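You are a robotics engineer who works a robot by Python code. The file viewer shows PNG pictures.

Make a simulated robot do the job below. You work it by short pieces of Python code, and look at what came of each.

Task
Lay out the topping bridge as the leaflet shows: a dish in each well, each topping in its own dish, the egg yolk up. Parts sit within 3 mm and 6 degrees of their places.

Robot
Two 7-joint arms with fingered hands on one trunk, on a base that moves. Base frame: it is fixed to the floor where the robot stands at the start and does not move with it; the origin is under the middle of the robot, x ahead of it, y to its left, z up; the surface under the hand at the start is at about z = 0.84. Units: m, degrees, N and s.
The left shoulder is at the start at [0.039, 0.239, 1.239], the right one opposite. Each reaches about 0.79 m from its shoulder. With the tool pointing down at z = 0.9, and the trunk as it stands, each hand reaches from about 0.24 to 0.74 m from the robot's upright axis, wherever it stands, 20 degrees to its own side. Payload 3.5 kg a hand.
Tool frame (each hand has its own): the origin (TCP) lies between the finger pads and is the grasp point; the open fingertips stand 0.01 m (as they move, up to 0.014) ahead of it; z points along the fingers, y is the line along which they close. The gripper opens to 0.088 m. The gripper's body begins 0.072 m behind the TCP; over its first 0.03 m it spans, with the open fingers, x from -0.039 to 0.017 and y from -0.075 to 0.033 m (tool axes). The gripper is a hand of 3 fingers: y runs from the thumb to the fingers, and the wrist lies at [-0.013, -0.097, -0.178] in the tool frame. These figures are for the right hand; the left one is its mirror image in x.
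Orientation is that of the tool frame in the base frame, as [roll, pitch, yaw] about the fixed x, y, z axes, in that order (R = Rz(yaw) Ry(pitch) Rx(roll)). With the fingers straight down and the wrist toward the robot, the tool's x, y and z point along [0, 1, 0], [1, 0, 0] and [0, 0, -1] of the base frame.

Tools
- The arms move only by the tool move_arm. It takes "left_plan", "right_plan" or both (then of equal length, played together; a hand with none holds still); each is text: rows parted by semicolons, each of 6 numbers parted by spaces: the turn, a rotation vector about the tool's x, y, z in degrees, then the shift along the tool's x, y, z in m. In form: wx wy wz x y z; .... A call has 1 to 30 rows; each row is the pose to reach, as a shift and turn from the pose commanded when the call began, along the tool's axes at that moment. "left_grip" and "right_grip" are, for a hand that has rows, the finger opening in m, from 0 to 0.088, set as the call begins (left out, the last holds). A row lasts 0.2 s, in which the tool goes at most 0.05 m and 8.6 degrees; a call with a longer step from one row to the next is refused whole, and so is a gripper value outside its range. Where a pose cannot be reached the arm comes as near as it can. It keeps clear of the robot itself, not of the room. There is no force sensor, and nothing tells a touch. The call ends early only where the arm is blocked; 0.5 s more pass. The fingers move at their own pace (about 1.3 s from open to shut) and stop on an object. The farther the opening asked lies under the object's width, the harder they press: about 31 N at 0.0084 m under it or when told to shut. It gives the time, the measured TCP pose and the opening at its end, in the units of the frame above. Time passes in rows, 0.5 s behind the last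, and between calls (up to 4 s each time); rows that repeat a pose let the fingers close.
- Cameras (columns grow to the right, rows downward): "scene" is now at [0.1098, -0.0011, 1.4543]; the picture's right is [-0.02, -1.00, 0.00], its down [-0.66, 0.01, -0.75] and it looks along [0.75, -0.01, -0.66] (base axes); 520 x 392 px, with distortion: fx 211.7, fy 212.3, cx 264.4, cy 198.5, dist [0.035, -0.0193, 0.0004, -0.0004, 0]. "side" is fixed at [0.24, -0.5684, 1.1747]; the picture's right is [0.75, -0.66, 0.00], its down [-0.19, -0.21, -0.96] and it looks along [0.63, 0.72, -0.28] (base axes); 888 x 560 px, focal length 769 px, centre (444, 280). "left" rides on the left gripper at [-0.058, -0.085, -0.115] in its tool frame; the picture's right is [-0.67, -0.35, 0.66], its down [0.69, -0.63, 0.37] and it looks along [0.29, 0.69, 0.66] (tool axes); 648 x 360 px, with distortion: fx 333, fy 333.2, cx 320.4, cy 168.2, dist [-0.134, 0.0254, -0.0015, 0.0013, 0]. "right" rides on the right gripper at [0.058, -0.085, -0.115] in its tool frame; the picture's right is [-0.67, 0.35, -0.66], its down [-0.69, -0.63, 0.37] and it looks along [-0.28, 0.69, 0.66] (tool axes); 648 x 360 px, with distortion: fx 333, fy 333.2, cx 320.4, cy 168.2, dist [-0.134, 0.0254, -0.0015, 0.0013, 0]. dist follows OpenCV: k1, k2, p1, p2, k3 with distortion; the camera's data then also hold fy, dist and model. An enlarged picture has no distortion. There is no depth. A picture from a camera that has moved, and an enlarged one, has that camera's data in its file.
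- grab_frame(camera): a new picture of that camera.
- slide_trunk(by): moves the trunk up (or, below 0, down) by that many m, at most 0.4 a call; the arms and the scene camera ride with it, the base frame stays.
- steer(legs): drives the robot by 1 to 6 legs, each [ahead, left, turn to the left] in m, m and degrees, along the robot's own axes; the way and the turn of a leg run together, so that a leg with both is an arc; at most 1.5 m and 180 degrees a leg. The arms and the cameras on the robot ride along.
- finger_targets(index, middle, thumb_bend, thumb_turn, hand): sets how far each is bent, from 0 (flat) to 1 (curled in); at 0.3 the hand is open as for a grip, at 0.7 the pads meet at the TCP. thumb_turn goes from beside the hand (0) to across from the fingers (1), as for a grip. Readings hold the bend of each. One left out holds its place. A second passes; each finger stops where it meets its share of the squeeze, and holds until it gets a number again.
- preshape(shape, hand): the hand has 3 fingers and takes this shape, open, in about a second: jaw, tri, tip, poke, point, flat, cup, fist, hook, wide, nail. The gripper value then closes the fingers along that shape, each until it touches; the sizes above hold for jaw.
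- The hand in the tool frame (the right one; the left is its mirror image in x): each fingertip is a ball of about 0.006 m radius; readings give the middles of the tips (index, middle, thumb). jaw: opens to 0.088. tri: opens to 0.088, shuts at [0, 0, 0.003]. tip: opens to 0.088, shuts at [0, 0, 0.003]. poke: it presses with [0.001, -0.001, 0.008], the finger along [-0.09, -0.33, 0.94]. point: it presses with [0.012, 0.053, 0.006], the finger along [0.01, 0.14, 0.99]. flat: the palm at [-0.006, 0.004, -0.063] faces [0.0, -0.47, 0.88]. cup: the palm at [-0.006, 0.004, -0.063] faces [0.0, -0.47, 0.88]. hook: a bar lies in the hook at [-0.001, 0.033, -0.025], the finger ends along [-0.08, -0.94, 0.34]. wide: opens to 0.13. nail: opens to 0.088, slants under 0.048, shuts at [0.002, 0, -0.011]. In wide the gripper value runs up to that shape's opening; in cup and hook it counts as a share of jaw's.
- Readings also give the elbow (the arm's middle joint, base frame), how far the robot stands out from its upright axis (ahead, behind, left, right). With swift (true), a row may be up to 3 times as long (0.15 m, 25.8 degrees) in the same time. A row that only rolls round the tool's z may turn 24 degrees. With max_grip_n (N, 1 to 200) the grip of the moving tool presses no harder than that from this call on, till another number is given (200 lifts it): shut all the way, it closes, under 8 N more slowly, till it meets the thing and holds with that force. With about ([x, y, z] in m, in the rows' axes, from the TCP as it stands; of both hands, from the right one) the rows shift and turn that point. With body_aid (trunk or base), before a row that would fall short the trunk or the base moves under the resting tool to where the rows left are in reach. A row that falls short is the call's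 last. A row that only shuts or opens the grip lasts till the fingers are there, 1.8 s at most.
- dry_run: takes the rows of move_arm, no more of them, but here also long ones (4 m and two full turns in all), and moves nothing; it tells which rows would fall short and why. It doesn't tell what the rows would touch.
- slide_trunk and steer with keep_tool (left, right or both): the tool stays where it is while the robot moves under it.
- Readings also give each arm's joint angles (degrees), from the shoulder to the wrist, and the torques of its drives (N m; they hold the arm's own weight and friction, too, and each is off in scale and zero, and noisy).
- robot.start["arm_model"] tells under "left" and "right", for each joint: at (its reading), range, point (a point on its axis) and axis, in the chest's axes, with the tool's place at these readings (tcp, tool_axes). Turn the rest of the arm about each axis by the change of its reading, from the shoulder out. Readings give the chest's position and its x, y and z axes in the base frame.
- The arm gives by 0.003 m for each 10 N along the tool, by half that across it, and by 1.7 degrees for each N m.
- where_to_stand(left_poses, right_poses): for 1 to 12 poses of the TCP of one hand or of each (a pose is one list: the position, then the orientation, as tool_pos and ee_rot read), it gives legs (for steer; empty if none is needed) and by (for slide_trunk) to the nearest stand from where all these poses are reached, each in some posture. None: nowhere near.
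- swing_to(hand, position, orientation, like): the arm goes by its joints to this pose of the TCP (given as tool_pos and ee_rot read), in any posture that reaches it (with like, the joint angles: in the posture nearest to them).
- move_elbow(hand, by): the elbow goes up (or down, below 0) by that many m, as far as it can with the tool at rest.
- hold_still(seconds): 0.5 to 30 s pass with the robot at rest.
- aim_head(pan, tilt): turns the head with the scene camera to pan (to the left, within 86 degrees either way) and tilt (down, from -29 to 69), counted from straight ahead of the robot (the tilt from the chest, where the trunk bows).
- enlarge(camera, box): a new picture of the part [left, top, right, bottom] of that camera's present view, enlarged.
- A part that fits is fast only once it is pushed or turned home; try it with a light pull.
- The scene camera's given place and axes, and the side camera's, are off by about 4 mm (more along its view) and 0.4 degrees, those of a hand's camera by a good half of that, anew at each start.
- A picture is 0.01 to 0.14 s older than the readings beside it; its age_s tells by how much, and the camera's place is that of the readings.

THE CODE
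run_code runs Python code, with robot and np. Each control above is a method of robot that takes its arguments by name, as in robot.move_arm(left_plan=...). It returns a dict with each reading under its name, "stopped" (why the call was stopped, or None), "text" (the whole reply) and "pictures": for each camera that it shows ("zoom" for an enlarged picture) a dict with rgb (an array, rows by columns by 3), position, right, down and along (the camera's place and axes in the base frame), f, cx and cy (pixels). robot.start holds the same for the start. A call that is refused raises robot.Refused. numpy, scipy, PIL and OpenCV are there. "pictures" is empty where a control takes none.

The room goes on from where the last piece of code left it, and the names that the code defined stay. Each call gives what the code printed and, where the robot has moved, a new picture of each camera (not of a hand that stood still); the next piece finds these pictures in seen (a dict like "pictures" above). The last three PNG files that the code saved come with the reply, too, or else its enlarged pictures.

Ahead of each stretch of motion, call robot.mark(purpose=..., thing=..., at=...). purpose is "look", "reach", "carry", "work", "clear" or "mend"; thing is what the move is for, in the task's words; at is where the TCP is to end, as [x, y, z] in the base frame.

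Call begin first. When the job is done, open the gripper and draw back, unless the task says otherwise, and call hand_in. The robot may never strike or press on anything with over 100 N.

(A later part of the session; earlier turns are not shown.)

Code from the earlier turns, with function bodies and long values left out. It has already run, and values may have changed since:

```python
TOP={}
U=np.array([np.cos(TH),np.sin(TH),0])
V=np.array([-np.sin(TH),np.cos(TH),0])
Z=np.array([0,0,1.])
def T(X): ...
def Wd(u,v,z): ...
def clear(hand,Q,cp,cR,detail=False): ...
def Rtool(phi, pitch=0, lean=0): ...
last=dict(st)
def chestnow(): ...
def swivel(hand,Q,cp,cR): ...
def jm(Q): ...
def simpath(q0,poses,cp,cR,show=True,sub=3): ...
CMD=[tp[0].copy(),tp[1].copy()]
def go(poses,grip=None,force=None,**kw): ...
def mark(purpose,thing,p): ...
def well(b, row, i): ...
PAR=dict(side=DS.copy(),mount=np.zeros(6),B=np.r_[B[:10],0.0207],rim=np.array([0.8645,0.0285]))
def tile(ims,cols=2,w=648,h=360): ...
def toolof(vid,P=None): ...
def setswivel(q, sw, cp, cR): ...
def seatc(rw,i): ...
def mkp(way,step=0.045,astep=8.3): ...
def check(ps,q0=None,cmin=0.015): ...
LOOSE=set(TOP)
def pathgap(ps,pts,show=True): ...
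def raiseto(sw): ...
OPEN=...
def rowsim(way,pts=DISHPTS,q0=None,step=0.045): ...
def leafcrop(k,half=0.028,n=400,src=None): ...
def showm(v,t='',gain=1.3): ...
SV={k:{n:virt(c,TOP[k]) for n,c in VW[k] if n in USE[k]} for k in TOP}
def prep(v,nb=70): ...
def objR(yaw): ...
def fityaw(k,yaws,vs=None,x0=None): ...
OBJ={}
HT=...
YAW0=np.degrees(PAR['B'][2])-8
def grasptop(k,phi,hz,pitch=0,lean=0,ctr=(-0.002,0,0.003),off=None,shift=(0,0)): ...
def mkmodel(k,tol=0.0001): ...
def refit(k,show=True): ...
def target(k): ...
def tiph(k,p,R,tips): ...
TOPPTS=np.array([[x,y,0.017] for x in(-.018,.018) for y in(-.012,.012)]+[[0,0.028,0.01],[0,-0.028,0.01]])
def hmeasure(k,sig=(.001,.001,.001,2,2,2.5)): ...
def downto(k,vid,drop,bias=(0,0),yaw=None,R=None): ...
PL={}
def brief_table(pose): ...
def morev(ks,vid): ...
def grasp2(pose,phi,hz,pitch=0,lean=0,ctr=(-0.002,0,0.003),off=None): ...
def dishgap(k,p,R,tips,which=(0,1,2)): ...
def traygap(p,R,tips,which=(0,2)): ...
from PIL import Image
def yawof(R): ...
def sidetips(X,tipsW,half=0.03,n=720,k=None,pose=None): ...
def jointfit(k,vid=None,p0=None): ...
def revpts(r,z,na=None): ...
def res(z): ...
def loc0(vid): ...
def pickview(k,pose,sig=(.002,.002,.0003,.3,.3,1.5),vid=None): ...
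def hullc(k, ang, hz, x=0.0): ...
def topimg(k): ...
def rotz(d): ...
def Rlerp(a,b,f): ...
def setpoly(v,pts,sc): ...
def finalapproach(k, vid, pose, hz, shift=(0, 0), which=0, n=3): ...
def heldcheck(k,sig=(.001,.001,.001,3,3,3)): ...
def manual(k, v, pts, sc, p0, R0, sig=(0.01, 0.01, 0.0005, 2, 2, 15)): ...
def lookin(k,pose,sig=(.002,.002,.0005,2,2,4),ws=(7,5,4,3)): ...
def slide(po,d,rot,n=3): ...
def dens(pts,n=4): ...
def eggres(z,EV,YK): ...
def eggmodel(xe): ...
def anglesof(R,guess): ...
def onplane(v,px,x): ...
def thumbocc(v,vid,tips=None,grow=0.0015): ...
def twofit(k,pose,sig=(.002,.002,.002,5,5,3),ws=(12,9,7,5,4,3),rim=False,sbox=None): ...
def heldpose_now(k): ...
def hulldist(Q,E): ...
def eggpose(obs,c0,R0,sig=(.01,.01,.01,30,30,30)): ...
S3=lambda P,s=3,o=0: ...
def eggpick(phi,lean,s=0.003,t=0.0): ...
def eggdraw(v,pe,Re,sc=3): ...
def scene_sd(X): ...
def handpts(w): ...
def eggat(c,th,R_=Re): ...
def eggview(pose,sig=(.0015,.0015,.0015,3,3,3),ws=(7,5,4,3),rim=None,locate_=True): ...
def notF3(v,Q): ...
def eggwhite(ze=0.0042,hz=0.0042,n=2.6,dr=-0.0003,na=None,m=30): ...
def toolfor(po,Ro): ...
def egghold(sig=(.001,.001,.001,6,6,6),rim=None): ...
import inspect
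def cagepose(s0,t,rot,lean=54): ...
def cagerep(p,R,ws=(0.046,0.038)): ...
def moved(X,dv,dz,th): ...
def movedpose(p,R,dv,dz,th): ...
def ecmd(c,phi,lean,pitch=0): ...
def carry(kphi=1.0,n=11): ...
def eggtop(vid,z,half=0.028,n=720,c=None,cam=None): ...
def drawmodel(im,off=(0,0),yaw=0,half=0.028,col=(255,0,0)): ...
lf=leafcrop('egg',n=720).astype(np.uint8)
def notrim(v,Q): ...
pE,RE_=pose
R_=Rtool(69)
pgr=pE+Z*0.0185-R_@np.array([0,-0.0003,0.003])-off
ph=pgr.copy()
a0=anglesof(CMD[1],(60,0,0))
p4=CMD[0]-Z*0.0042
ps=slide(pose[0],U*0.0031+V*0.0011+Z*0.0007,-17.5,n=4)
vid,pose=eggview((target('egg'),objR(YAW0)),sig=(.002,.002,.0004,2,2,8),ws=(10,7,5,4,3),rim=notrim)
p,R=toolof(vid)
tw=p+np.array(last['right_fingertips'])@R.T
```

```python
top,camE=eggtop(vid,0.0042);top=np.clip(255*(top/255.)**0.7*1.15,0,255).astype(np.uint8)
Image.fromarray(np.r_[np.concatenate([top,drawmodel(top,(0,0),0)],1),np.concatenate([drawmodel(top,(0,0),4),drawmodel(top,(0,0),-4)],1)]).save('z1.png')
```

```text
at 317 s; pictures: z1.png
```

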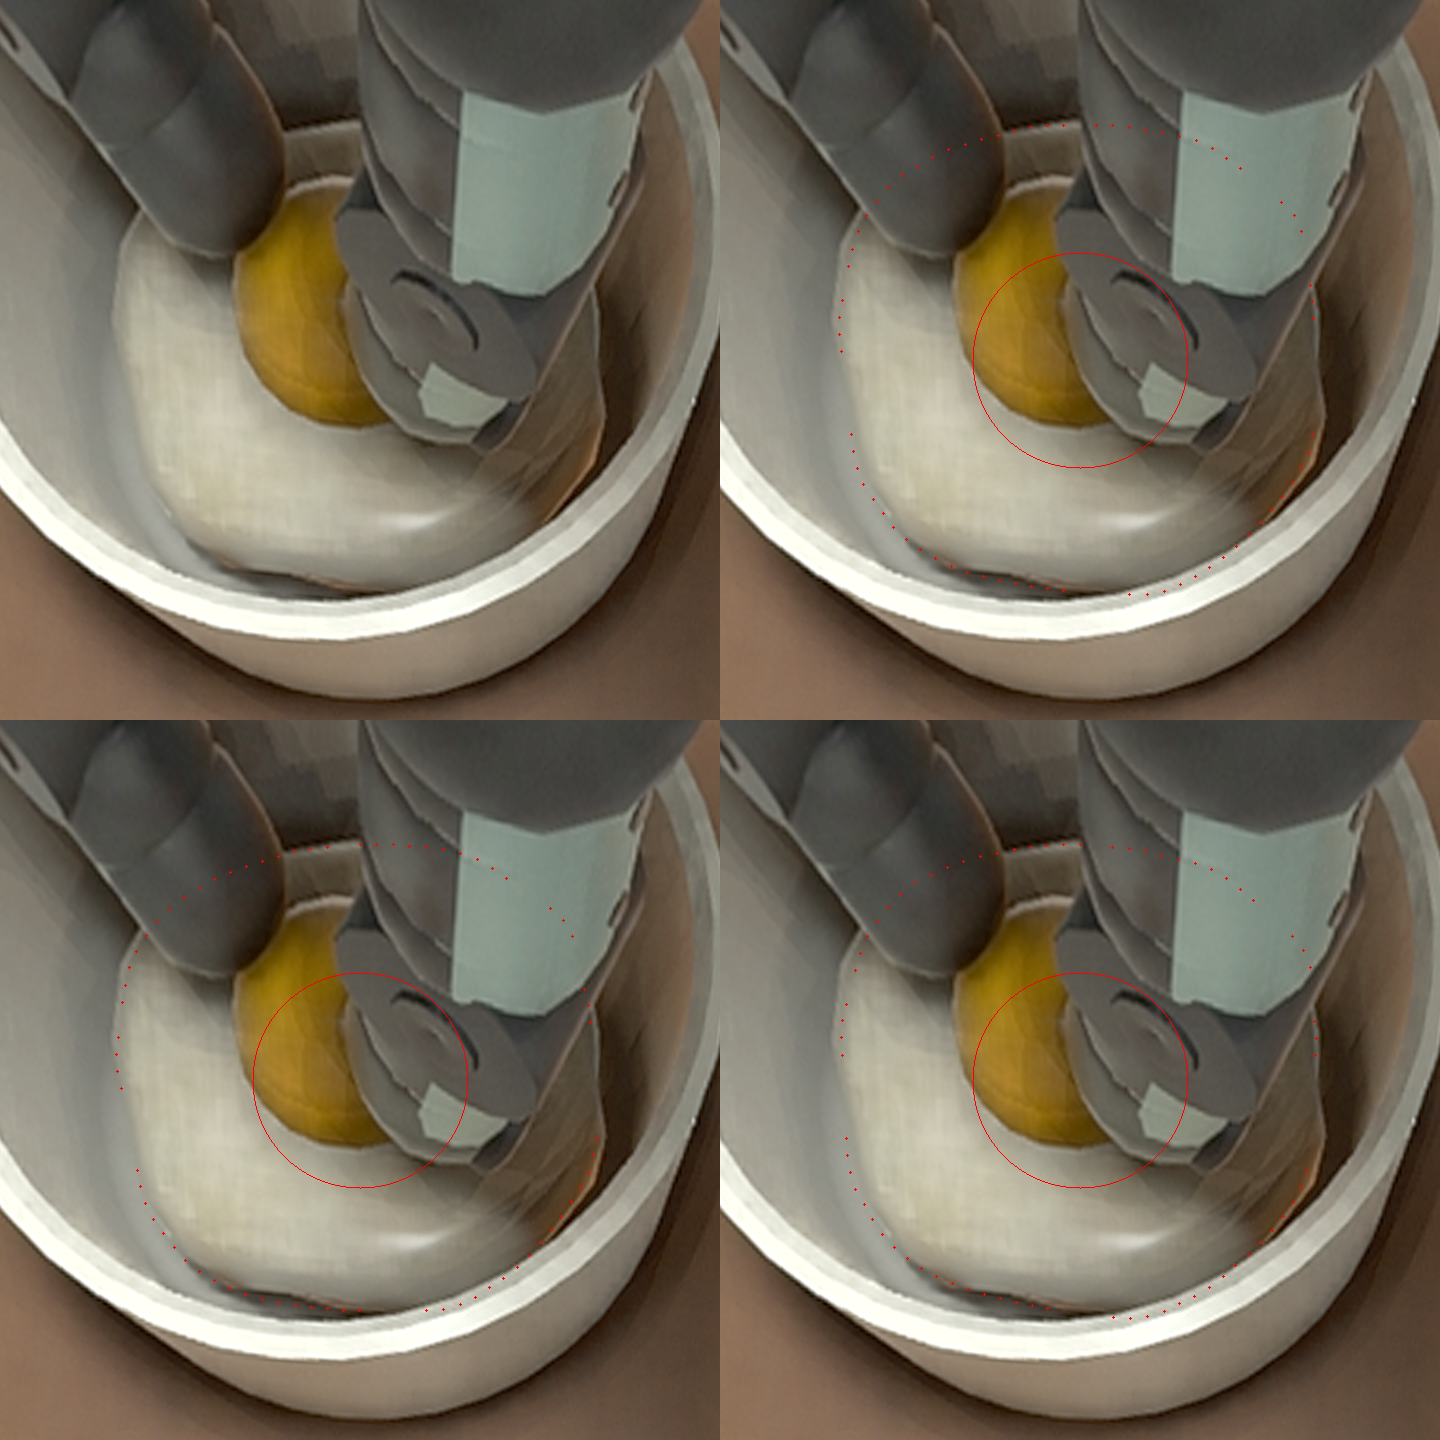

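```python
go(slide(pose[0],-Z*0.0003,-3.2,n=1))
mark('clear','egg',CMD[0]+Z*0.035)
go([(CMD[0],CMD[1])],grip=0.0165)
a0=anglesof(CMD[1],(48,0,0))
ps=[(CMD[0]+Z*0.008,CMD[1]),(CMD[0]+Z*0.021+U*0.002,Rlerp(a0,(60,0,0),0.4)),(CMD[0]+Z*0.036+U*0.012-V*0.004,Rlerp(a0,(60,0,0),1.0))]
if check(ps,cmin=0.012):
    go(ps)
    vid,pose=eggview((target('egg'),objR(YAW0)),sig=(.002,.002,.0002,1,1,8),ws=(10,7,5,4,3),rim=notrim)
    print('egg rel well',(T(pose[0]-well(PAR['B'],'F',2))*1e3).round(1),'rel target',(T(pose[0]-target('egg'))*1e3).round(1),'yaw',yawof(pose[1]))
    top,camE=eggtop(vid,0.0042);top=np.clip(255*(top/255.)**0.7*1.15,0,255).astype(np.uint8)
    Image.fromarray(np.concatenate([lf,drawmodel(top,(0,0),0)],1)).save('z2.png')
```

```text
t 317.6 stop None | TCP(uvz) [0.8169 0.1953 0.9187] phi 48.5 zax [ 0.001  0.006 -1.   ] w 0.0112 | q [-39.7, 74.6, 18.5, 112.7, 54.6, -59.4, 81.0] elb [ 0.761 -0.159  1.193] chest z 1.2362
EXTRA {"right joints allow a turn about the tool's z of": [70.0, -30.0]}
   err mm [-0.2  0.5  1.6] deg [-0.3  0.2 -0.2] swivel 7 leaf 0.020 tips [[0.0012, 0.0101, 0.003], [-0.0064, -0.003, -0.0427], [0.0002, -0.0114, 0.0022]]
t 318.9 stop None | TCP(uvz) [0.817  0.1948 0.9183] phi 48.5 zax [ 0.002  0.005 -1.   ] w 0.0166 | q [-39.8, 74.6, 18.5, 112.8, 54.5, -59.4, 81.0] elb [ 0.762 -0.157  1.19 ] chest z 1.2361
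EXTRA {"right joints allow a turn about the tool's z of": [70.0, -30.0]}
   err mm [-0.2 -0.   1.2] deg [-0.3  0.1 -0.2] swivel 7 leaf 0.020 tips [[0.0009, 0.0136, 0.0033], [-0.0071, -0.0028, -0.0419], [-0.0001, -0.013, 0.0024]]
3 rows; pred q [-50.  78.  30. 110.  67. -48.  59.] sw 12 jm 16 {'leaf': 0.019} every row is in reach
t 320.0 stop None | TCP(uvz) [0.8292 0.1909 0.9537] phi 60.1 zax [-0. -0. -1.] w 0.0178 | q [-49.5, 77.2, 29.6, 110.6, 67.1, -49.0, 57.7] elb [ 0.761 -0.168  1.225] chest z 1.2388
EXTRA {"right joints allow a turn about the tool's z of": [80.0, -10.0]}
   err mm [0.  0.  0.6] deg [ 0.  -0.  -0.1] swivel 10 leaf 0.031 tips [[-0.0006, 0.0141, 0.0032], [-0.0071, -0.0035, -0.0401], [0.0001, -0.0153, 0.0012]]
view 144 [-0.3 -0.7 -0.2 -0.3  0.9 -0.4] n 802 med 0.23 inl 0.98 | true-cmd uvz [-1.5  0.5 -1.2] [-0.07 -0.08 -0.12] {'sB0': [0.6, -0.2], 'sB1': [-1.0, 0.7], 'sB2': [0.4, -0.9], 'sB3': [-0.1, 0.4], 'sF0': [-0.7, -0.1], 'sF1': [0.3, 0.1], 'sF2': [0.0, -0.7], 'sF3': [-0.7, -1.1]}
egg centre [0.8163 0.1953 0.9022] normal [0.04  0.013 0.999] cost 21.5 tips (along,across,t) [[14.9, -11.1, 47.4], [-14.5, -10.4, 48.4]]
egg rel well [-0.4 -0.2  2.1] rel target [-0.4  0.1 -0.4] yaw -0.6892255719711641
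at 320 s; pictures: scene, right, side, z1.png, z2.png
```

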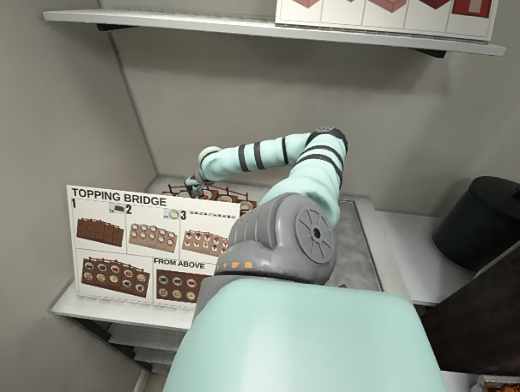

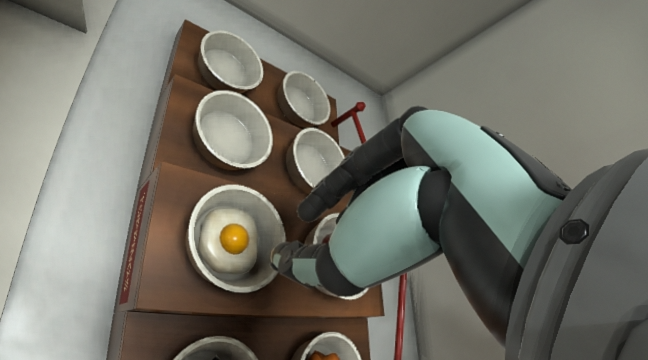

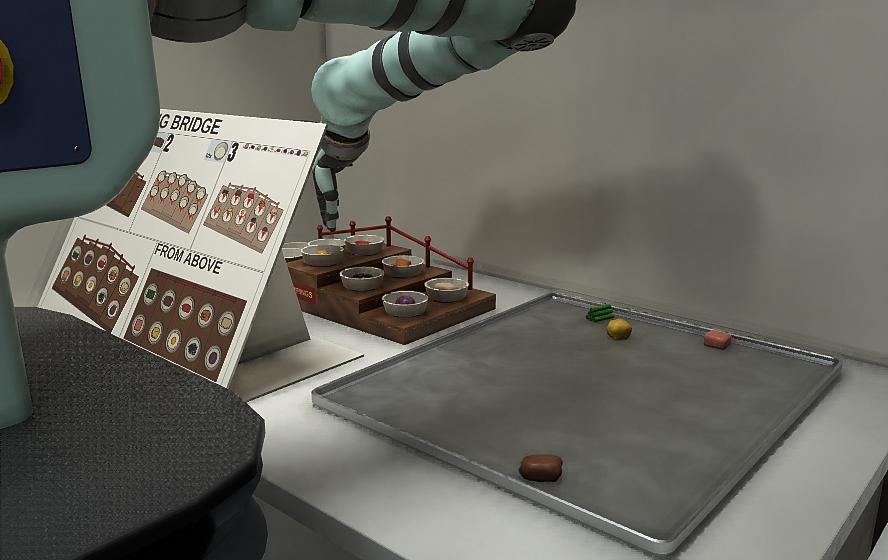

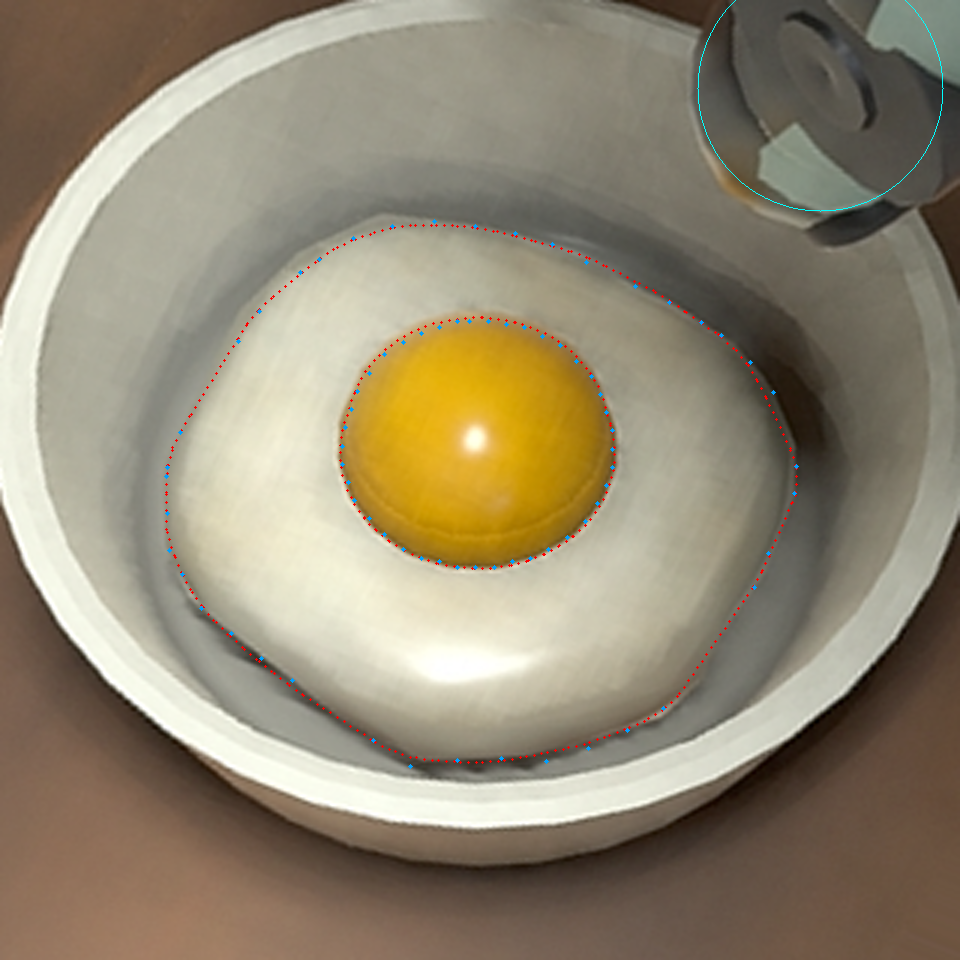

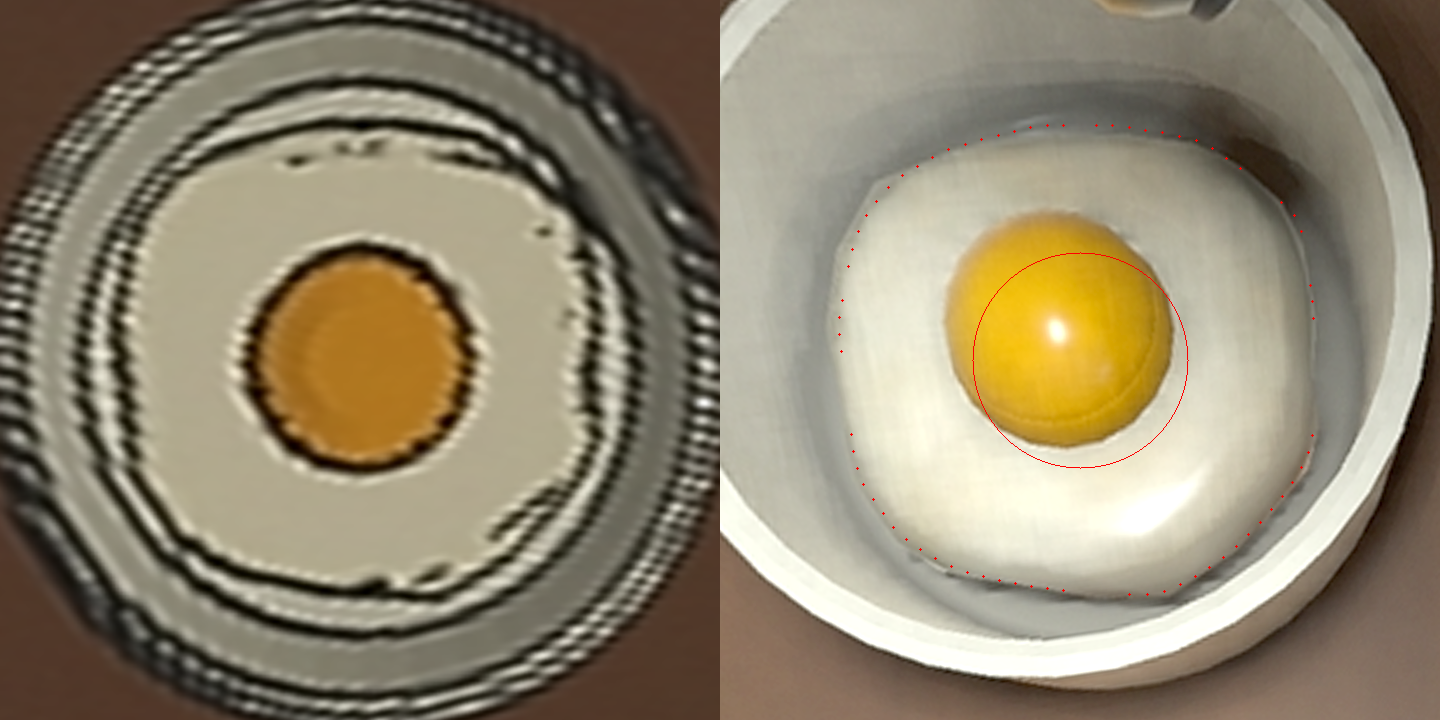

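```python
PL['egg']=pose;LOOSE.discard('egg');print(LOOSE)
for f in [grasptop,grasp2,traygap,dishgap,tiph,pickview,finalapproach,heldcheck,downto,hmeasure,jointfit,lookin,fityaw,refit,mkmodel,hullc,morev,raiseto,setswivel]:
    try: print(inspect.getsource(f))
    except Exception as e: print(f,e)
```

```text
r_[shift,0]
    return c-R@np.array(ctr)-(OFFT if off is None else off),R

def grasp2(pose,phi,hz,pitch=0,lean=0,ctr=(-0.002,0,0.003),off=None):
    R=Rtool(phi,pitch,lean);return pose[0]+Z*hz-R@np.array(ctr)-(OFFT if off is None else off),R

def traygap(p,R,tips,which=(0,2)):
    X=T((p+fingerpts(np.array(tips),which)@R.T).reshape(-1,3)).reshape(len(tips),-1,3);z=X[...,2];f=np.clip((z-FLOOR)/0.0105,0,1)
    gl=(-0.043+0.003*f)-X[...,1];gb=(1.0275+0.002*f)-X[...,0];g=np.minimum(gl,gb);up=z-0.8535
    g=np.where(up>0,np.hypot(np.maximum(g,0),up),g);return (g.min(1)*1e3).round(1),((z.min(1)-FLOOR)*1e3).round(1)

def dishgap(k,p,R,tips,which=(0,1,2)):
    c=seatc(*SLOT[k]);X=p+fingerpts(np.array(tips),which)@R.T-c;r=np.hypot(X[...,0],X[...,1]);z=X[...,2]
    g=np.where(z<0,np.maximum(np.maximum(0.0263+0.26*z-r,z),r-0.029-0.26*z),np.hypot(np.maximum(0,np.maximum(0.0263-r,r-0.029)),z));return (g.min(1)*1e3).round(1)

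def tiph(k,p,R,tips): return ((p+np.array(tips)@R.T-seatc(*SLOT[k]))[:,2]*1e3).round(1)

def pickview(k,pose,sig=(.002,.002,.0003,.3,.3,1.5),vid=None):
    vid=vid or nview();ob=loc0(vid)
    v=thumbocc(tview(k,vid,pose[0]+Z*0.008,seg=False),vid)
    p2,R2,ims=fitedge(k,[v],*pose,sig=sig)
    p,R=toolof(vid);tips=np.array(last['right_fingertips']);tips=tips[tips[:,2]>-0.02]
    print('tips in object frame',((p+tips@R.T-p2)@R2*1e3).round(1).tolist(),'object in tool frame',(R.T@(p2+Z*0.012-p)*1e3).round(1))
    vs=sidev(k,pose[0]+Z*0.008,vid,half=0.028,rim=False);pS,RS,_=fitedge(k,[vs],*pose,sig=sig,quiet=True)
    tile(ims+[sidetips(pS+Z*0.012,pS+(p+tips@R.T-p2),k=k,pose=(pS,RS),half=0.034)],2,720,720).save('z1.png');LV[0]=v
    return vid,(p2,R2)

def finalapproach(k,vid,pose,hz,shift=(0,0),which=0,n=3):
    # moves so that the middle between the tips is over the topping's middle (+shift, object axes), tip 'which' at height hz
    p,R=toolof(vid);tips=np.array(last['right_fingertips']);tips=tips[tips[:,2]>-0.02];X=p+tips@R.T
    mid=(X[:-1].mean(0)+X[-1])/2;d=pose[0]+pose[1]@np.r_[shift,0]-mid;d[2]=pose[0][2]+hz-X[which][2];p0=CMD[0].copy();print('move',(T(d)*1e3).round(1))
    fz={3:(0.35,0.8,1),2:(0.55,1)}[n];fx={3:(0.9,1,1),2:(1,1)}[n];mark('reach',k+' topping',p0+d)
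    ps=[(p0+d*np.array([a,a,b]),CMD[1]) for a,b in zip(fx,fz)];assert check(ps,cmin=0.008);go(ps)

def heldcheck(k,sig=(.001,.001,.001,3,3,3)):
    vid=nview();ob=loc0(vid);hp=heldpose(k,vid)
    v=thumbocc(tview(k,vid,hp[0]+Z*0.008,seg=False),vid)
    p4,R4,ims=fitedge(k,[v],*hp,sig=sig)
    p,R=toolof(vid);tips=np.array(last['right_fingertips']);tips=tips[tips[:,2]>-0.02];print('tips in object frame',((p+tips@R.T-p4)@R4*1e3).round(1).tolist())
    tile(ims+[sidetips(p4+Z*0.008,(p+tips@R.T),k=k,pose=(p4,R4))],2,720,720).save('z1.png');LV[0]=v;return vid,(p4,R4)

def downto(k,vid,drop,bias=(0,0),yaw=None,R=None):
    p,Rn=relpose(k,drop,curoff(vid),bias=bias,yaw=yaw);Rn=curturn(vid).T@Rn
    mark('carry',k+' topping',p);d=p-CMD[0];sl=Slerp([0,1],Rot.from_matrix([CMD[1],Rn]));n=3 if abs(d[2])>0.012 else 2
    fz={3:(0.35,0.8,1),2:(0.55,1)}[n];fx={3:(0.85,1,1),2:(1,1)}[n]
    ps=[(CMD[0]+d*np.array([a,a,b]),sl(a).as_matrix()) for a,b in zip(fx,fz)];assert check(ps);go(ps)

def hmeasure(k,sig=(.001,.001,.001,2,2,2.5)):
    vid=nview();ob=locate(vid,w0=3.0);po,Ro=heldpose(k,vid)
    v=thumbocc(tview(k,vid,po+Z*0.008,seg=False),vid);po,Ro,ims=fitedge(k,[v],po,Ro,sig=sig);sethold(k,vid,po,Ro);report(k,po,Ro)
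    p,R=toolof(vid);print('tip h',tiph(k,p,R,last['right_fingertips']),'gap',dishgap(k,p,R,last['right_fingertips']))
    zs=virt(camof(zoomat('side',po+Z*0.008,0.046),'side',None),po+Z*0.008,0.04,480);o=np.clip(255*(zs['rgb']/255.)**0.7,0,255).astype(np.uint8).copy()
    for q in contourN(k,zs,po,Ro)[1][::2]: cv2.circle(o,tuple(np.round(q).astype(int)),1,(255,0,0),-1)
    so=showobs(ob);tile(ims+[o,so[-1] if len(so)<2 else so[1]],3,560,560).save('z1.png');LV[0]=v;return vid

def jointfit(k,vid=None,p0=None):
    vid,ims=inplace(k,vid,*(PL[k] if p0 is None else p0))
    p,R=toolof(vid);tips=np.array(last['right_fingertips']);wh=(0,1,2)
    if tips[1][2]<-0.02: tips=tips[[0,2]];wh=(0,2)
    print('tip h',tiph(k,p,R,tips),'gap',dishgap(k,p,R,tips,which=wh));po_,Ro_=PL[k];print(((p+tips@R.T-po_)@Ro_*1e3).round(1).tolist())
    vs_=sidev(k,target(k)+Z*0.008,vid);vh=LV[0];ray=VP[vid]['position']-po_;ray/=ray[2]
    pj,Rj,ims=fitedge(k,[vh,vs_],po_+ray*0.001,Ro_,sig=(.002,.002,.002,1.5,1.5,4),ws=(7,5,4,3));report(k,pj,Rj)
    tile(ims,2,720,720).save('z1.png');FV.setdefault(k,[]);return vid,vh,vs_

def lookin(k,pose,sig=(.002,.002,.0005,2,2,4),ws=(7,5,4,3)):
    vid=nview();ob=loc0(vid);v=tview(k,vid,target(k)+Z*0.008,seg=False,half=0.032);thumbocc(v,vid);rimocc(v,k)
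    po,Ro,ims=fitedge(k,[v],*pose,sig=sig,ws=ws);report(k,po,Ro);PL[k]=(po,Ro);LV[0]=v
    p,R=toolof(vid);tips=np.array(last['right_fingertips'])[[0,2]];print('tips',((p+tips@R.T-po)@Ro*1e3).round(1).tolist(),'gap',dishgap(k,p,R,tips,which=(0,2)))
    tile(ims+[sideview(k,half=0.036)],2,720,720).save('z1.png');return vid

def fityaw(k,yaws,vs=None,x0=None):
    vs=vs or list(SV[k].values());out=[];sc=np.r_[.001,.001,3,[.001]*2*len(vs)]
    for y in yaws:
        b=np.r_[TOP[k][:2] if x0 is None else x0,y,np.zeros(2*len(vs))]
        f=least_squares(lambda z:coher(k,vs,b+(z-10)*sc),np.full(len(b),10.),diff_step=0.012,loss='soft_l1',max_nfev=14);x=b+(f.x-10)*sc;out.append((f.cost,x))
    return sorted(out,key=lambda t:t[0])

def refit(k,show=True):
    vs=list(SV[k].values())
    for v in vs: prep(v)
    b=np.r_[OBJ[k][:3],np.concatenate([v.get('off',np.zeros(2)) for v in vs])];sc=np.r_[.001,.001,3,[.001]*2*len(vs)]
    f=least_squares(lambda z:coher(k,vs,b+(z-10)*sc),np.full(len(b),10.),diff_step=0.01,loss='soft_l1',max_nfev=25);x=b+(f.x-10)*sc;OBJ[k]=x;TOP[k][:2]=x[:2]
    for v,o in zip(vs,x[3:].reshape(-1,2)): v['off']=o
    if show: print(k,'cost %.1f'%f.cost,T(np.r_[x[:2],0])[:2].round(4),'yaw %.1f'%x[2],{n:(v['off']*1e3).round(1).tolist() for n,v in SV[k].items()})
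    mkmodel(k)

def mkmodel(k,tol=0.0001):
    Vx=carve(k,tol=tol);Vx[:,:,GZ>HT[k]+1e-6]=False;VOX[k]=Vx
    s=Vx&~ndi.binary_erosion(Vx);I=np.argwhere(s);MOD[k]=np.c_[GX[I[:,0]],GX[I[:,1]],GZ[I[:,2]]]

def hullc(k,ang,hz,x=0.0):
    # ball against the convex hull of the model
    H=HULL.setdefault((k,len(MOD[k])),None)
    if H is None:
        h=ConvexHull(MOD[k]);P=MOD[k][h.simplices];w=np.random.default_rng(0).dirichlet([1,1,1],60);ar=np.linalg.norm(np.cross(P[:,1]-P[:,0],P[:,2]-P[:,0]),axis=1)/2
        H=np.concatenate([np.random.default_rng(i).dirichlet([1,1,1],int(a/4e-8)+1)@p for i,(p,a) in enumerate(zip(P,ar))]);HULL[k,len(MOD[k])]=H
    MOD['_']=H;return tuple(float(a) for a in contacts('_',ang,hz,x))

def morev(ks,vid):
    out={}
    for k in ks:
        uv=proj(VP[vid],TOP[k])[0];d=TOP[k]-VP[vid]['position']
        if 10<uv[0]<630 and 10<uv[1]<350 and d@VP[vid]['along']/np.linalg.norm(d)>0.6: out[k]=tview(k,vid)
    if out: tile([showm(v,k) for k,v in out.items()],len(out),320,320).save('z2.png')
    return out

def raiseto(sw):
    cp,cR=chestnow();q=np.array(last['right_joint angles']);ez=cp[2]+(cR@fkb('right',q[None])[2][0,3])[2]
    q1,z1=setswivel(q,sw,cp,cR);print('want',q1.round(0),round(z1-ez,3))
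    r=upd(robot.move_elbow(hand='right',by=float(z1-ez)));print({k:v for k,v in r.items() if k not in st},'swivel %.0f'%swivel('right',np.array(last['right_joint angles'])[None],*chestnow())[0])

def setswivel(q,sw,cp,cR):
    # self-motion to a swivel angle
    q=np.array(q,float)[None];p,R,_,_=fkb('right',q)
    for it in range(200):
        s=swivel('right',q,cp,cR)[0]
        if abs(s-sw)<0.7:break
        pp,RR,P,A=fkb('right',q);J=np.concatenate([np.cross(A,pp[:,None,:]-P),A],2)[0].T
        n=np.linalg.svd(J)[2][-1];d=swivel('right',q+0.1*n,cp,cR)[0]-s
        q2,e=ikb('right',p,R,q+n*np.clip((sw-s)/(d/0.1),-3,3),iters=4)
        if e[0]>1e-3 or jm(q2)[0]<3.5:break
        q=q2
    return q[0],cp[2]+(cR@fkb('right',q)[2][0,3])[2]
at 320 s; pictures: none, as the robot has not moved
```

```python
k='yellow';print(list(SV[k].keys()),OBJ[k][:3],HT[k])
tile([showm(v,k) for v in SV[k].values()]+[leafcrop(k).astype(np.uint8),topimg(k)],4,400,400).save('z1.png')
```

```text
['side', '0z', '39z', '53', '61', '93'] [   0.97382721   -0.04754452 -114.50134486] 0.021
at 320 s; pictures: z1.png
```

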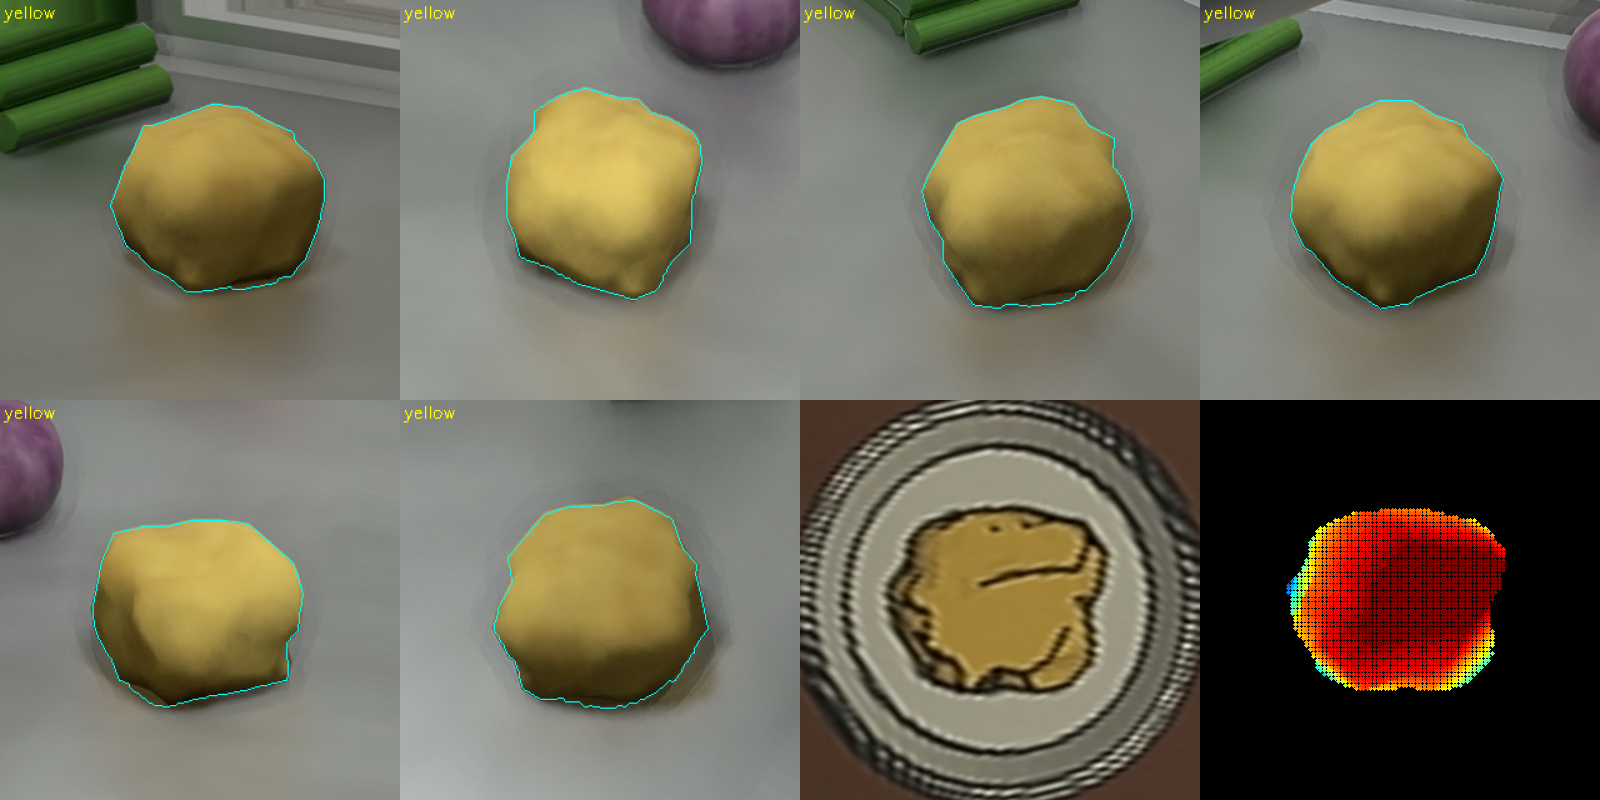

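```python
import time
t0=time.time()
for v in SV[k].values(): prep(v)
res=fityaw(k,list(range(-180,180,30))+[-114.5,65.8])
for c,x in res: print('%.1f'%c,T(np.r_[x[:2],0])[:2].round(4),'yaw %.1f'%x[2],(x[3:]*1e3).round(1).tolist())
print(time.time()-t0)
for n,v in SV[k].items():
    d=T(v['position']-TOP[k]);print(n,'az %.0f el %.0f d %.2f'%(np.degrees(np.arctan2(d[1],d[0])),np.degrees(np.arctan2(d[2],np.hypot(d[0],d[1]))),np.linalg.norm(d)))
```

```text
4.6 [ 0.9578 -0.1826] yaw -113.4 [-0.1, -0.0, -0.1, 0.2, 0.4, 0.7, -0.3, -0.3, -0.3, 0.3, 0.0, 0.0]
4.6 [ 0.9579 -0.1826] yaw -112.5 [-0.1, -0.0, -0.1, 0.2, 0.4, 0.8, -0.3, -0.3, -0.3, 0.3, 0.0, 0.1]
4.6 [ 0.9578 -0.1826] yaw -113.4 [-0.2, -0.0, -0.2, 0.2, 0.4, 0.7, -0.3, -0.3, -0.3, 0.3, -0.0, 0.0]
13.9 [ 0.9574 -0.183 ] yaw 68.8 [-0.2, -0.0, -0.7, 0.2, 0.5, 0.6, -0.4, -0.3, -0.0, 0.3, 0.3, -0.1]
14.4 [ 0.9573 -0.1829] yaw 65.1 [-0.1, 0.0, -0.6, 0.2, 0.5, 0.7, -0.3, -0.3, 0.1, 0.2, 0.3, 0.0]
16.3 [ 0.9574 -0.183 ] yaw 84.6 [-0.3, -0.0, -0.8, 0.2, 0.5, 0.6, -0.6, -0.3, 0.0, 0.3, 0.2, -0.1]
18.9 [ 0.9576 -0.183 ] yaw 182.4 [-0.1, -0.0, -0.8, 0.2, 0.6, 0.6, -0.4, -0.3, -0.0, 0.2, 0.1, -0.0]
19.0 [ 0.9578 -0.1828] yaw -178.2 [-0.0, -0.0, -0.6, 0.2, 0.6, 0.8, -0.3, -0.3, 0.1, 0.1, -0.1, 0.1]
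19.2 [ 0.9577 -0.1828] yaw -170.0 [-0.1, 0.0, -0.6, 0.2, 0.7, 0.8, -0.4, -0.2, 0.2, 0.2, 0.3, 0.1]
22.1 [ 0.9572 -0.1831] yaw 55.2 [-0.2, 0.0, -0.8, 0.2, 0.5, 0.6, -0.5, -0.3, -0.6, 0.4, 0.3, -0.1]
25.3 [ 0.9574 -0.1827] yaw -29.9 [-0.2, 0.0, -0.7, 0.2, 0.4, 0.8, -0.5, -0.2, -0.2, 0.3, 0.5, 0.0]
25.5 [ 0.9573 -0.1828] yaw -30.1 [-0.2, -0.1, -0.7, 0.2, 0.5, 0.7, -0.4, -0.3, -0.4, 0.2, 0.7, -0.1]
29.1 [ 0.9574 -0.1825] yaw -1.9 [-0.3, 0.1, -0.1, 0.3, 0.3, 0.9, -0.3, -0.2, -0.4, 0.5, 0.0, 0.1]
39.6 [ 0.9575 -0.1829] yaw 122.5 [-0.2, 0.1, -0.4, 0.3, 0.5, 0.7, -0.5, -0.2, -0.6, 0.4, 0.4, -0.0]
49.12984347343445
side az -153 el 20 d 0.95
0z az 175 el 36 d 0.71
39z az -139 el 38 d 0.21
53 az -160 el 30 d 0.32
61 az 120 el 30 d 0.37
93 az -117 el 51 d 0.16
at 320 s; pictures: none, as the robot has not moved
```

```python
OBJ[k]=res[0][1];refit(k)
for ang in (55,62,70,78,86,94,102):
    for hz in (0.011,0.013,0.015,0.0165):
        print(ang,hz,[ (x,hullc(k,ang,hz,x*1e-3),hullc(k,ang+180,hz,-x*1e-3)) for x in (-2,0,2)])
```

```text
yellow cost 4.6 [ 0.9579 -0.1826] yaw -113.5 {'side': [-0.2, -0.0], '0z': [-0.1, 0.2], '39z': [0.4, 0.7], '53': [-0.3, -0.3], '61': [-0.3, 0.3], '93': [-0.0, 0.0]}
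55 0.011 [(-2, (20.8, 1.0, -6.0), (20.7, 7.0, 11.0)), (0, (20.8, 3.0, 3.0), (20.9, 8.0, 0.0)), (2, (20.6, 5.0, 10.0), (20.6, 9.0, -7.0))]
55 0.013 [(-2, (20.7, 9.0, -4.0), (20.3, 11.0, 9.0)), (0, (20.6, 10.0, 5.0), (20.3, 14.0, -1.0)), (2, (20.1, 12.0, 12.0), (20.0, 15.0, -7.0))]
55 0.015 [(-2, (20.2, 16.0, -1.0), (19.7, 17.0, 5.0)), (0, (20.0, 17.0, 6.0), (19.7, 18.0, -2.0)), (2, (19.5, 18.0, 13.0), (19.4, 18.0, -7.0))]
55 0.0165 [(-2, (19.5, 23.0, -1.0), (19.1, 20.0, 3.0)), (0, (19.3, 23.0, 7.0), (19.0, 22.0, -3.0)), (2, (19.0, 20.0, 12.0), (18.8, 21.0, -7.0))]
62 0.011 [(-2, (20.7, 4.0, 0.0), (20.0, 3.0, 15.0)), (0, (20.6, 6.0, 5.0), (20.7, 6.0, 7.0)), (2, (20.2, 9.0, 8.0), (20.8, 8.0, -3.0))]
62 0.013 [(-2, (20.4, 10.0, 1.0), (19.9, 8.0, 12.0)), (0, (20.1, 12.0, 7.0), (20.3, 10.0, 4.0)), (2, (19.8, 12.0, 9.0), (20.2, 14.0, -5.0))]
62 0.015 [(-2, (19.8, 17.0, 2.0), (19.6, 13.0, 9.0)), (0, (19.5, 17.0, 7.0), (19.8, 16.0, 0.0)), (2, (19.2, 16.0, 8.0), (19.6, 18.0, -8.0))]
62 0.0165 [(-2, (19.1, 23.0, 0.0), (19.2, 16.0, 6.0)), (0, (19.0, 20.0, 6.0), (19.2, 20.0, -1.0)), (2, (18.7, 19.0, 7.0), (18.9, 22.0, -8.0))]
70 0.011 [(-2, (20.4, 7.0, 0.0), (19.6, 1.0, 9.0)), (0, (20.3, 10.0, 1.0), (20.0, 1.0, 8.0)), (2, (20.2, 11.0, 4.0), (20.3, 4.0, 3.0))]
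70 0.013 [(-2, (19.9, 12.0, 0.0), (19.5, 6.0, 9.0)), (0, (19.8, 12.0, 2.0), (19.8, 7.0, 6.0)), (2, (19.7, 12.0, 4.0), (20.1, 9.0, 0.0))]
70 0.015 [(-2, (19.3, 17.0, 0.0), (19.2, 8.0, 7.0)), (0, (19.3, 16.0, 1.0), (19.5, 12.0, 4.0)), (2, (19.2, 15.0, 3.0), (19.7, 14.0, -2.0))]
70 0.0165 [(-2, (18.8, 20.0, 0.0), (18.9, 11.0, 5.0)), (0, (18.8, 19.0, 1.0), (19.2, 15.0, 1.0)), (2, (18.7, 17.0, 2.0), (19.2, 20.0, -5.0))]
78 0.011 [(-2, (20.2, 11.0, -4.0), (19.6, 0.0, 2.0)), (0, (20.3, 11.0, -1.0), (19.7, 1.0, 2.0)), (2, (20.3, 11.0, 4.0), (19.8, 1.0, 1.0))]
78 0.013 [(-2, (19.7, 12.0, -4.0), (19.5, 5.0, 1.0)), (0, (19.9, 12.0, 0.0), (19.5, 5.0, 1.0)), (2, (19.8, 11.0, 3.0), (19.6, 6.0, 0.0))]
78 0.015 [(-2, (19.1, 16.0, -4.0), (19.2, 8.0, 1.0)), (0, (19.3, 14.0, -2.0), (19.3, 7.0, 1.0)), (2, (19.3, 12.0, 1.0), (19.3, 10.0, -1.0))]
78 0.0165 [(-2, (18.7, 18.0, -6.0), (18.9, 9.0, 2.0)), (0, (18.9, 17.0, -4.0), (19.0, 10.0, 0.0)), (2, (19.0, 16.0, 1.0), (19.1, 14.0, -4.0))]
86 0.011 [(-2, (20.2, 11.0, -7.0), (19.9, 0.0, -3.0)), (0, (20.4, 11.0, -1.0), (19.8, 0.0, -4.0)), (2, (20.3, 10.0, 3.0), (19.6, 1.0, -3.0))]
86 0.013 [(-2, (19.8, 12.0, -7.0), (19.9, 4.0, -4.0)), (0, (19.9, 11.0, -1.0), (19.6, 5.0, -5.0)), (2, (19.9, 10.0, 2.0), (19.4, 5.0, -4.0))]
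86 0.015 [(-2, (19.3, 14.0, -8.0), (19.6, 7.0, -6.0)), (0, (19.5, 12.0, -3.0), (19.4, 7.0, -5.0)), (2, (19.5, 11.0, 2.0), (19.2, 7.0, -5.0))]
86 0.0165 [(-2, (18.8, 17.0, -9.0), (19.3, 8.0, -5.0)), (0, (19.1, 16.0, -4.0), (19.1, 8.0, -5.0)), (2, (19.2, 15.0, 3.0), (18.9, 9.0, -6.0))]
94 0.011 [(-2, (20.3, 11.0, -6.0), (20.5, -1.0, -8.0)), (0, (20.4, 9.0, -1.0), (20.2, 0.0, -10.0)), (2, (20.5, 7.0, 0.0), (19.7, 0.0, -11.0))]
94 0.013 [(-2, (19.9, 11.0, -7.0), (20.6, 1.0, -8.0)), (0, (20.0, 9.0, -3.0), (20.2, 3.0, -12.0)), (2, (20.1, 10.0, 0.0), (19.6, 4.0, -12.0))]
94 0.015 [(-2, (19.4, 12.0, -8.0), (20.3, 7.0, -10.0)), (0, (19.7, 12.0, -2.0), (19.8, 7.0, -13.0)), (2, (19.7, 15.0, 2.0), (19.3, 7.0, -12.0))]
94 0.0165 [(-2, (19.1, 15.0, -8.0), (20.1, 9.0, -11.0)), (0, (19.4, 15.0, -1.0), (19.6, 8.0, -12.0)), (2, (19.3, 17.0, 5.0), (19.1, 7.0, -13.0))]
102 0.011 [(-2, (20.4, 9.0, -7.0), (21.3, -5.0, -6.0)), (0, (20.7, 7.0, -3.0), (20.9, -2.0, -13.0)), (2, (20.8, 5.0, 3.0), (20.3, 0.0, -17.0))]
102 0.013 [(-2, (20.0, 9.0, -9.0), (21.4, 0.0, -7.0)), (0, (20.4, 11.0, -4.0), (21.0, 1.0, -15.0)), (2, (20.5, 11.0, 3.0), (20.3, 2.0, -19.0))]
102 0.015 [(-2, (19.6, 13.0, -7.0), (21.4, 4.0, -9.0)), (0, (19.9, 16.0, -2.0), (20.8, 6.0, -16.0)), (2, (19.8, 17.0, 3.0), (19.9, 7.0, -20.0))]
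102 0.0165 [(-2, (19.3, 16.0, -6.0), (21.2, 7.0, -10.0)), (0, (19.3, 18.0, 0.0), (20.5, 8.0, -18.0)), (2, (19.2, 20.0, 4.0), (19.7, 9.0, -20.0))]
at 320 s; pictures: none, as the robot has not moved
```

```python
R_=Rtool(78)
for y in (0.0175,0.0195,0.0203):
    print(y,[(h,dishgap(k,target(k)+Z*(h*1e-3+0.003),R_,[[0,y,.003],[0,-y,.003]],which=(0,2)).tolist()) for h in (16,17,18,19,20,21,22)])
cp,cR=chestnow()
for az in (70,78,86):
    print(az,'pick',brief_table(grasptop(k,az-113.5,0.016,ctr=(0,0,.003))));print('   place',brief_table((target(k)+Z*0.022,Rtool(az))))
```

```text
0.0175 [(16, [0.0, -0.1]), (17, [0.3, 0.2]), (18, [0.5, 0.4]), (19, [0.8, 0.8]), (20, [1.3, 1.1]), (21, [1.8, 1.6]), (22, [2.1, 2.0])]
0.0195 [(16, [-1.3, -1.3]), (17, [-1.3, -1.3]), (18, [-1.2, -1.3]), (19, [-0.7, -0.8]), (20, [-0.4, -0.6]), (21, [0.1, 0.0]), (22, [0.5, 0.3])]
0.0203 [(16, [-1.3, -1.3]), (17, [-1.2, -1.3]), (18, [-1.3, -1.2]), (19, [-1.3, -1.3]), (20, [-0.9, -1.0]), (21, [-0.6, -0.8]), (22, [-0.2, -0.1])]
70 pick -42:b66 j34 -34:b66 j29 -25:b66 j24 -15:b66 j19 -9:b66 j15 6:b66 j8 17:b66 j3 q4=90
   place -44:l30 j47 -34:l39 j47 -23:l44 j47 -14:l49 j48 -4:l55 j48 4:l55 j48 15:l55 j48 25:l55 j47 34:l55 j47 44:l55 j44 q4=97
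78 pick -45:b62 j35 -35:b62 j28 -23:b62 j22 -12:b62 j16 -5:b62 j12 15:b62 j3 q4=91
   place -44:l29 j50 -36:l36 j50 -23:l43 j50 -13:l49 j50 -5:l55 j50 2:l63 j49 12:l64 j49 27:l64 j50 34:l64 j49 45:l64 j44 q4=95
86 pick -44:b59 j34 -33:b59 j27 -22:b59 j20 -10:b59 j14 0:b59 j8 0:b59 j8 12:b59 j3 q4=92
   place -44:l26 j53 -37:l32 j53 -26:l40 j53 -14:l46 j52 -3:l55 j50 6:l65 j49 21:l74 j52 33:l74 j50 45:s69 j43 q4=92
at 320 s; pictures: none, as the robot has not moved
```

```python
cp,cR=chestnow()
pk,Rk=grasptop(k,-35.5,0.0165,ctr=(0,0,.003))
pre=(pk+Z*0.016,Rk)
def waysA(v1,v2):
    return [tuple(CMD),(Wd(*v1[:3]),Rtool(v1[3])),(Wd(*v2[:3]),Rtool(v2[3])),(pk+Z*0.04,Rk),pre]
for v1,v2 in (((0.87,0.11,0.965,42),(0.935,-0.08,0.94,-10)),((0.87,0.11,0.965,50),(0.935,-0.08,0.94,5)),((0.88,0.10,0.965,30),(0.94,-0.08,0.94,-25))):
    ps,qq=rowsim(waysA(v1,v2),OPEN);print('   jm',jm(qq).min().round(0),'min|q6|',abs(qq[:,5]).min().round(0))
    pl=(target(k)+Z*0.040,Rtool(78))
    for w1,w2 in (((0.925,-0.05,0.945,0),(0.865,0.17,0.975,55)),((0.925,-0.05,0.945,10),(0.865,0.17,0.975,68))):
        p2=mkp([(pk+Z*0.02,Rk),(pk+Z*0.05,Rk),(Wd(*w1[:3]),Rtool(w1[3])),(Wd(*w2[:3]),Rtool(w2[3])),(pl[0]+Z*0.03+U*0.004-V*0.012,Rtool(76)),pl])
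        q2=simpath(qq[-1],p2,cp,cR,show=False);D=clear('right',q2,cp,cR,True);print('      carry',len(p2),q2[-1].round(0),'sw %.0f'%swivel('right',q2[-1:],cp,cR)[0],'jm %.0f'%jm(q2).min(),{n:round(float(v.min()),3) for n,v in D.items() if v.min()<0.06},'gap',pathgap(p2[2:-2],TOPPTS,False).min().round(3))
```

```text
14 rows q [-58.  42.  42.  93.  56. -83. 116.] sw 1 leaf [37, 47, 58, 69, 75, 80, 87, 97, 109, 126, 152, 174, 177, 174] {} gap 0.033
   jm 2.0 min|q6| 51.0
      carry 17 [-19.  78.   5.  95.  80. -45.  28.] sw 4 jm 2 {'leaf': 0.038} gap 0.029
      carry 18 [-19.  80.   4.  95.  80. -43.  28.] sw 6 jm 2 {'leaf': 0.042} gap 0.032
15 rows q [-56.  40.  45.  94.  55. -86. 114.] sw -4 leaf [39, 50, 63, 74, 87, 100, 114, 126, 136, 148, 161, 172, 178, 175, 173] {} gap 0.034
   jm 2.0 min|q6| 50.0
      carry 17 [-18.  75.   7.  95.  80. -49.  27.] sw -0 jm 4 {'leaf': 0.038} gap 0.029
      carry 18 [-19.  79.   4.  95.  80. -45.  28.] sw 5 jm 2 {'leaf': 0.042} gap 0.032
15 rows q [-60.  44.  41.  93.  57. -82. 117.] sw 4 leaf [36, 42, 51, 62, 66, 69, 73, 78, 86, 97, 112, 136, 163, 178, 175] {} gap 0.028
   jm 2.0 min|q6| 52.0
      carry 17 [-19.  78.   5.  95.  80. -45.  28.] sw 4 jm 2 {'leaf': 0.038} gap 0.029
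      carry 18 [-19.  80.   4.  95.  80. -43.  28.] sw 6 jm 2 {'leaf': 0.042} gap 0.032
at 320 s; pictures: none, as the robot has not moved
```

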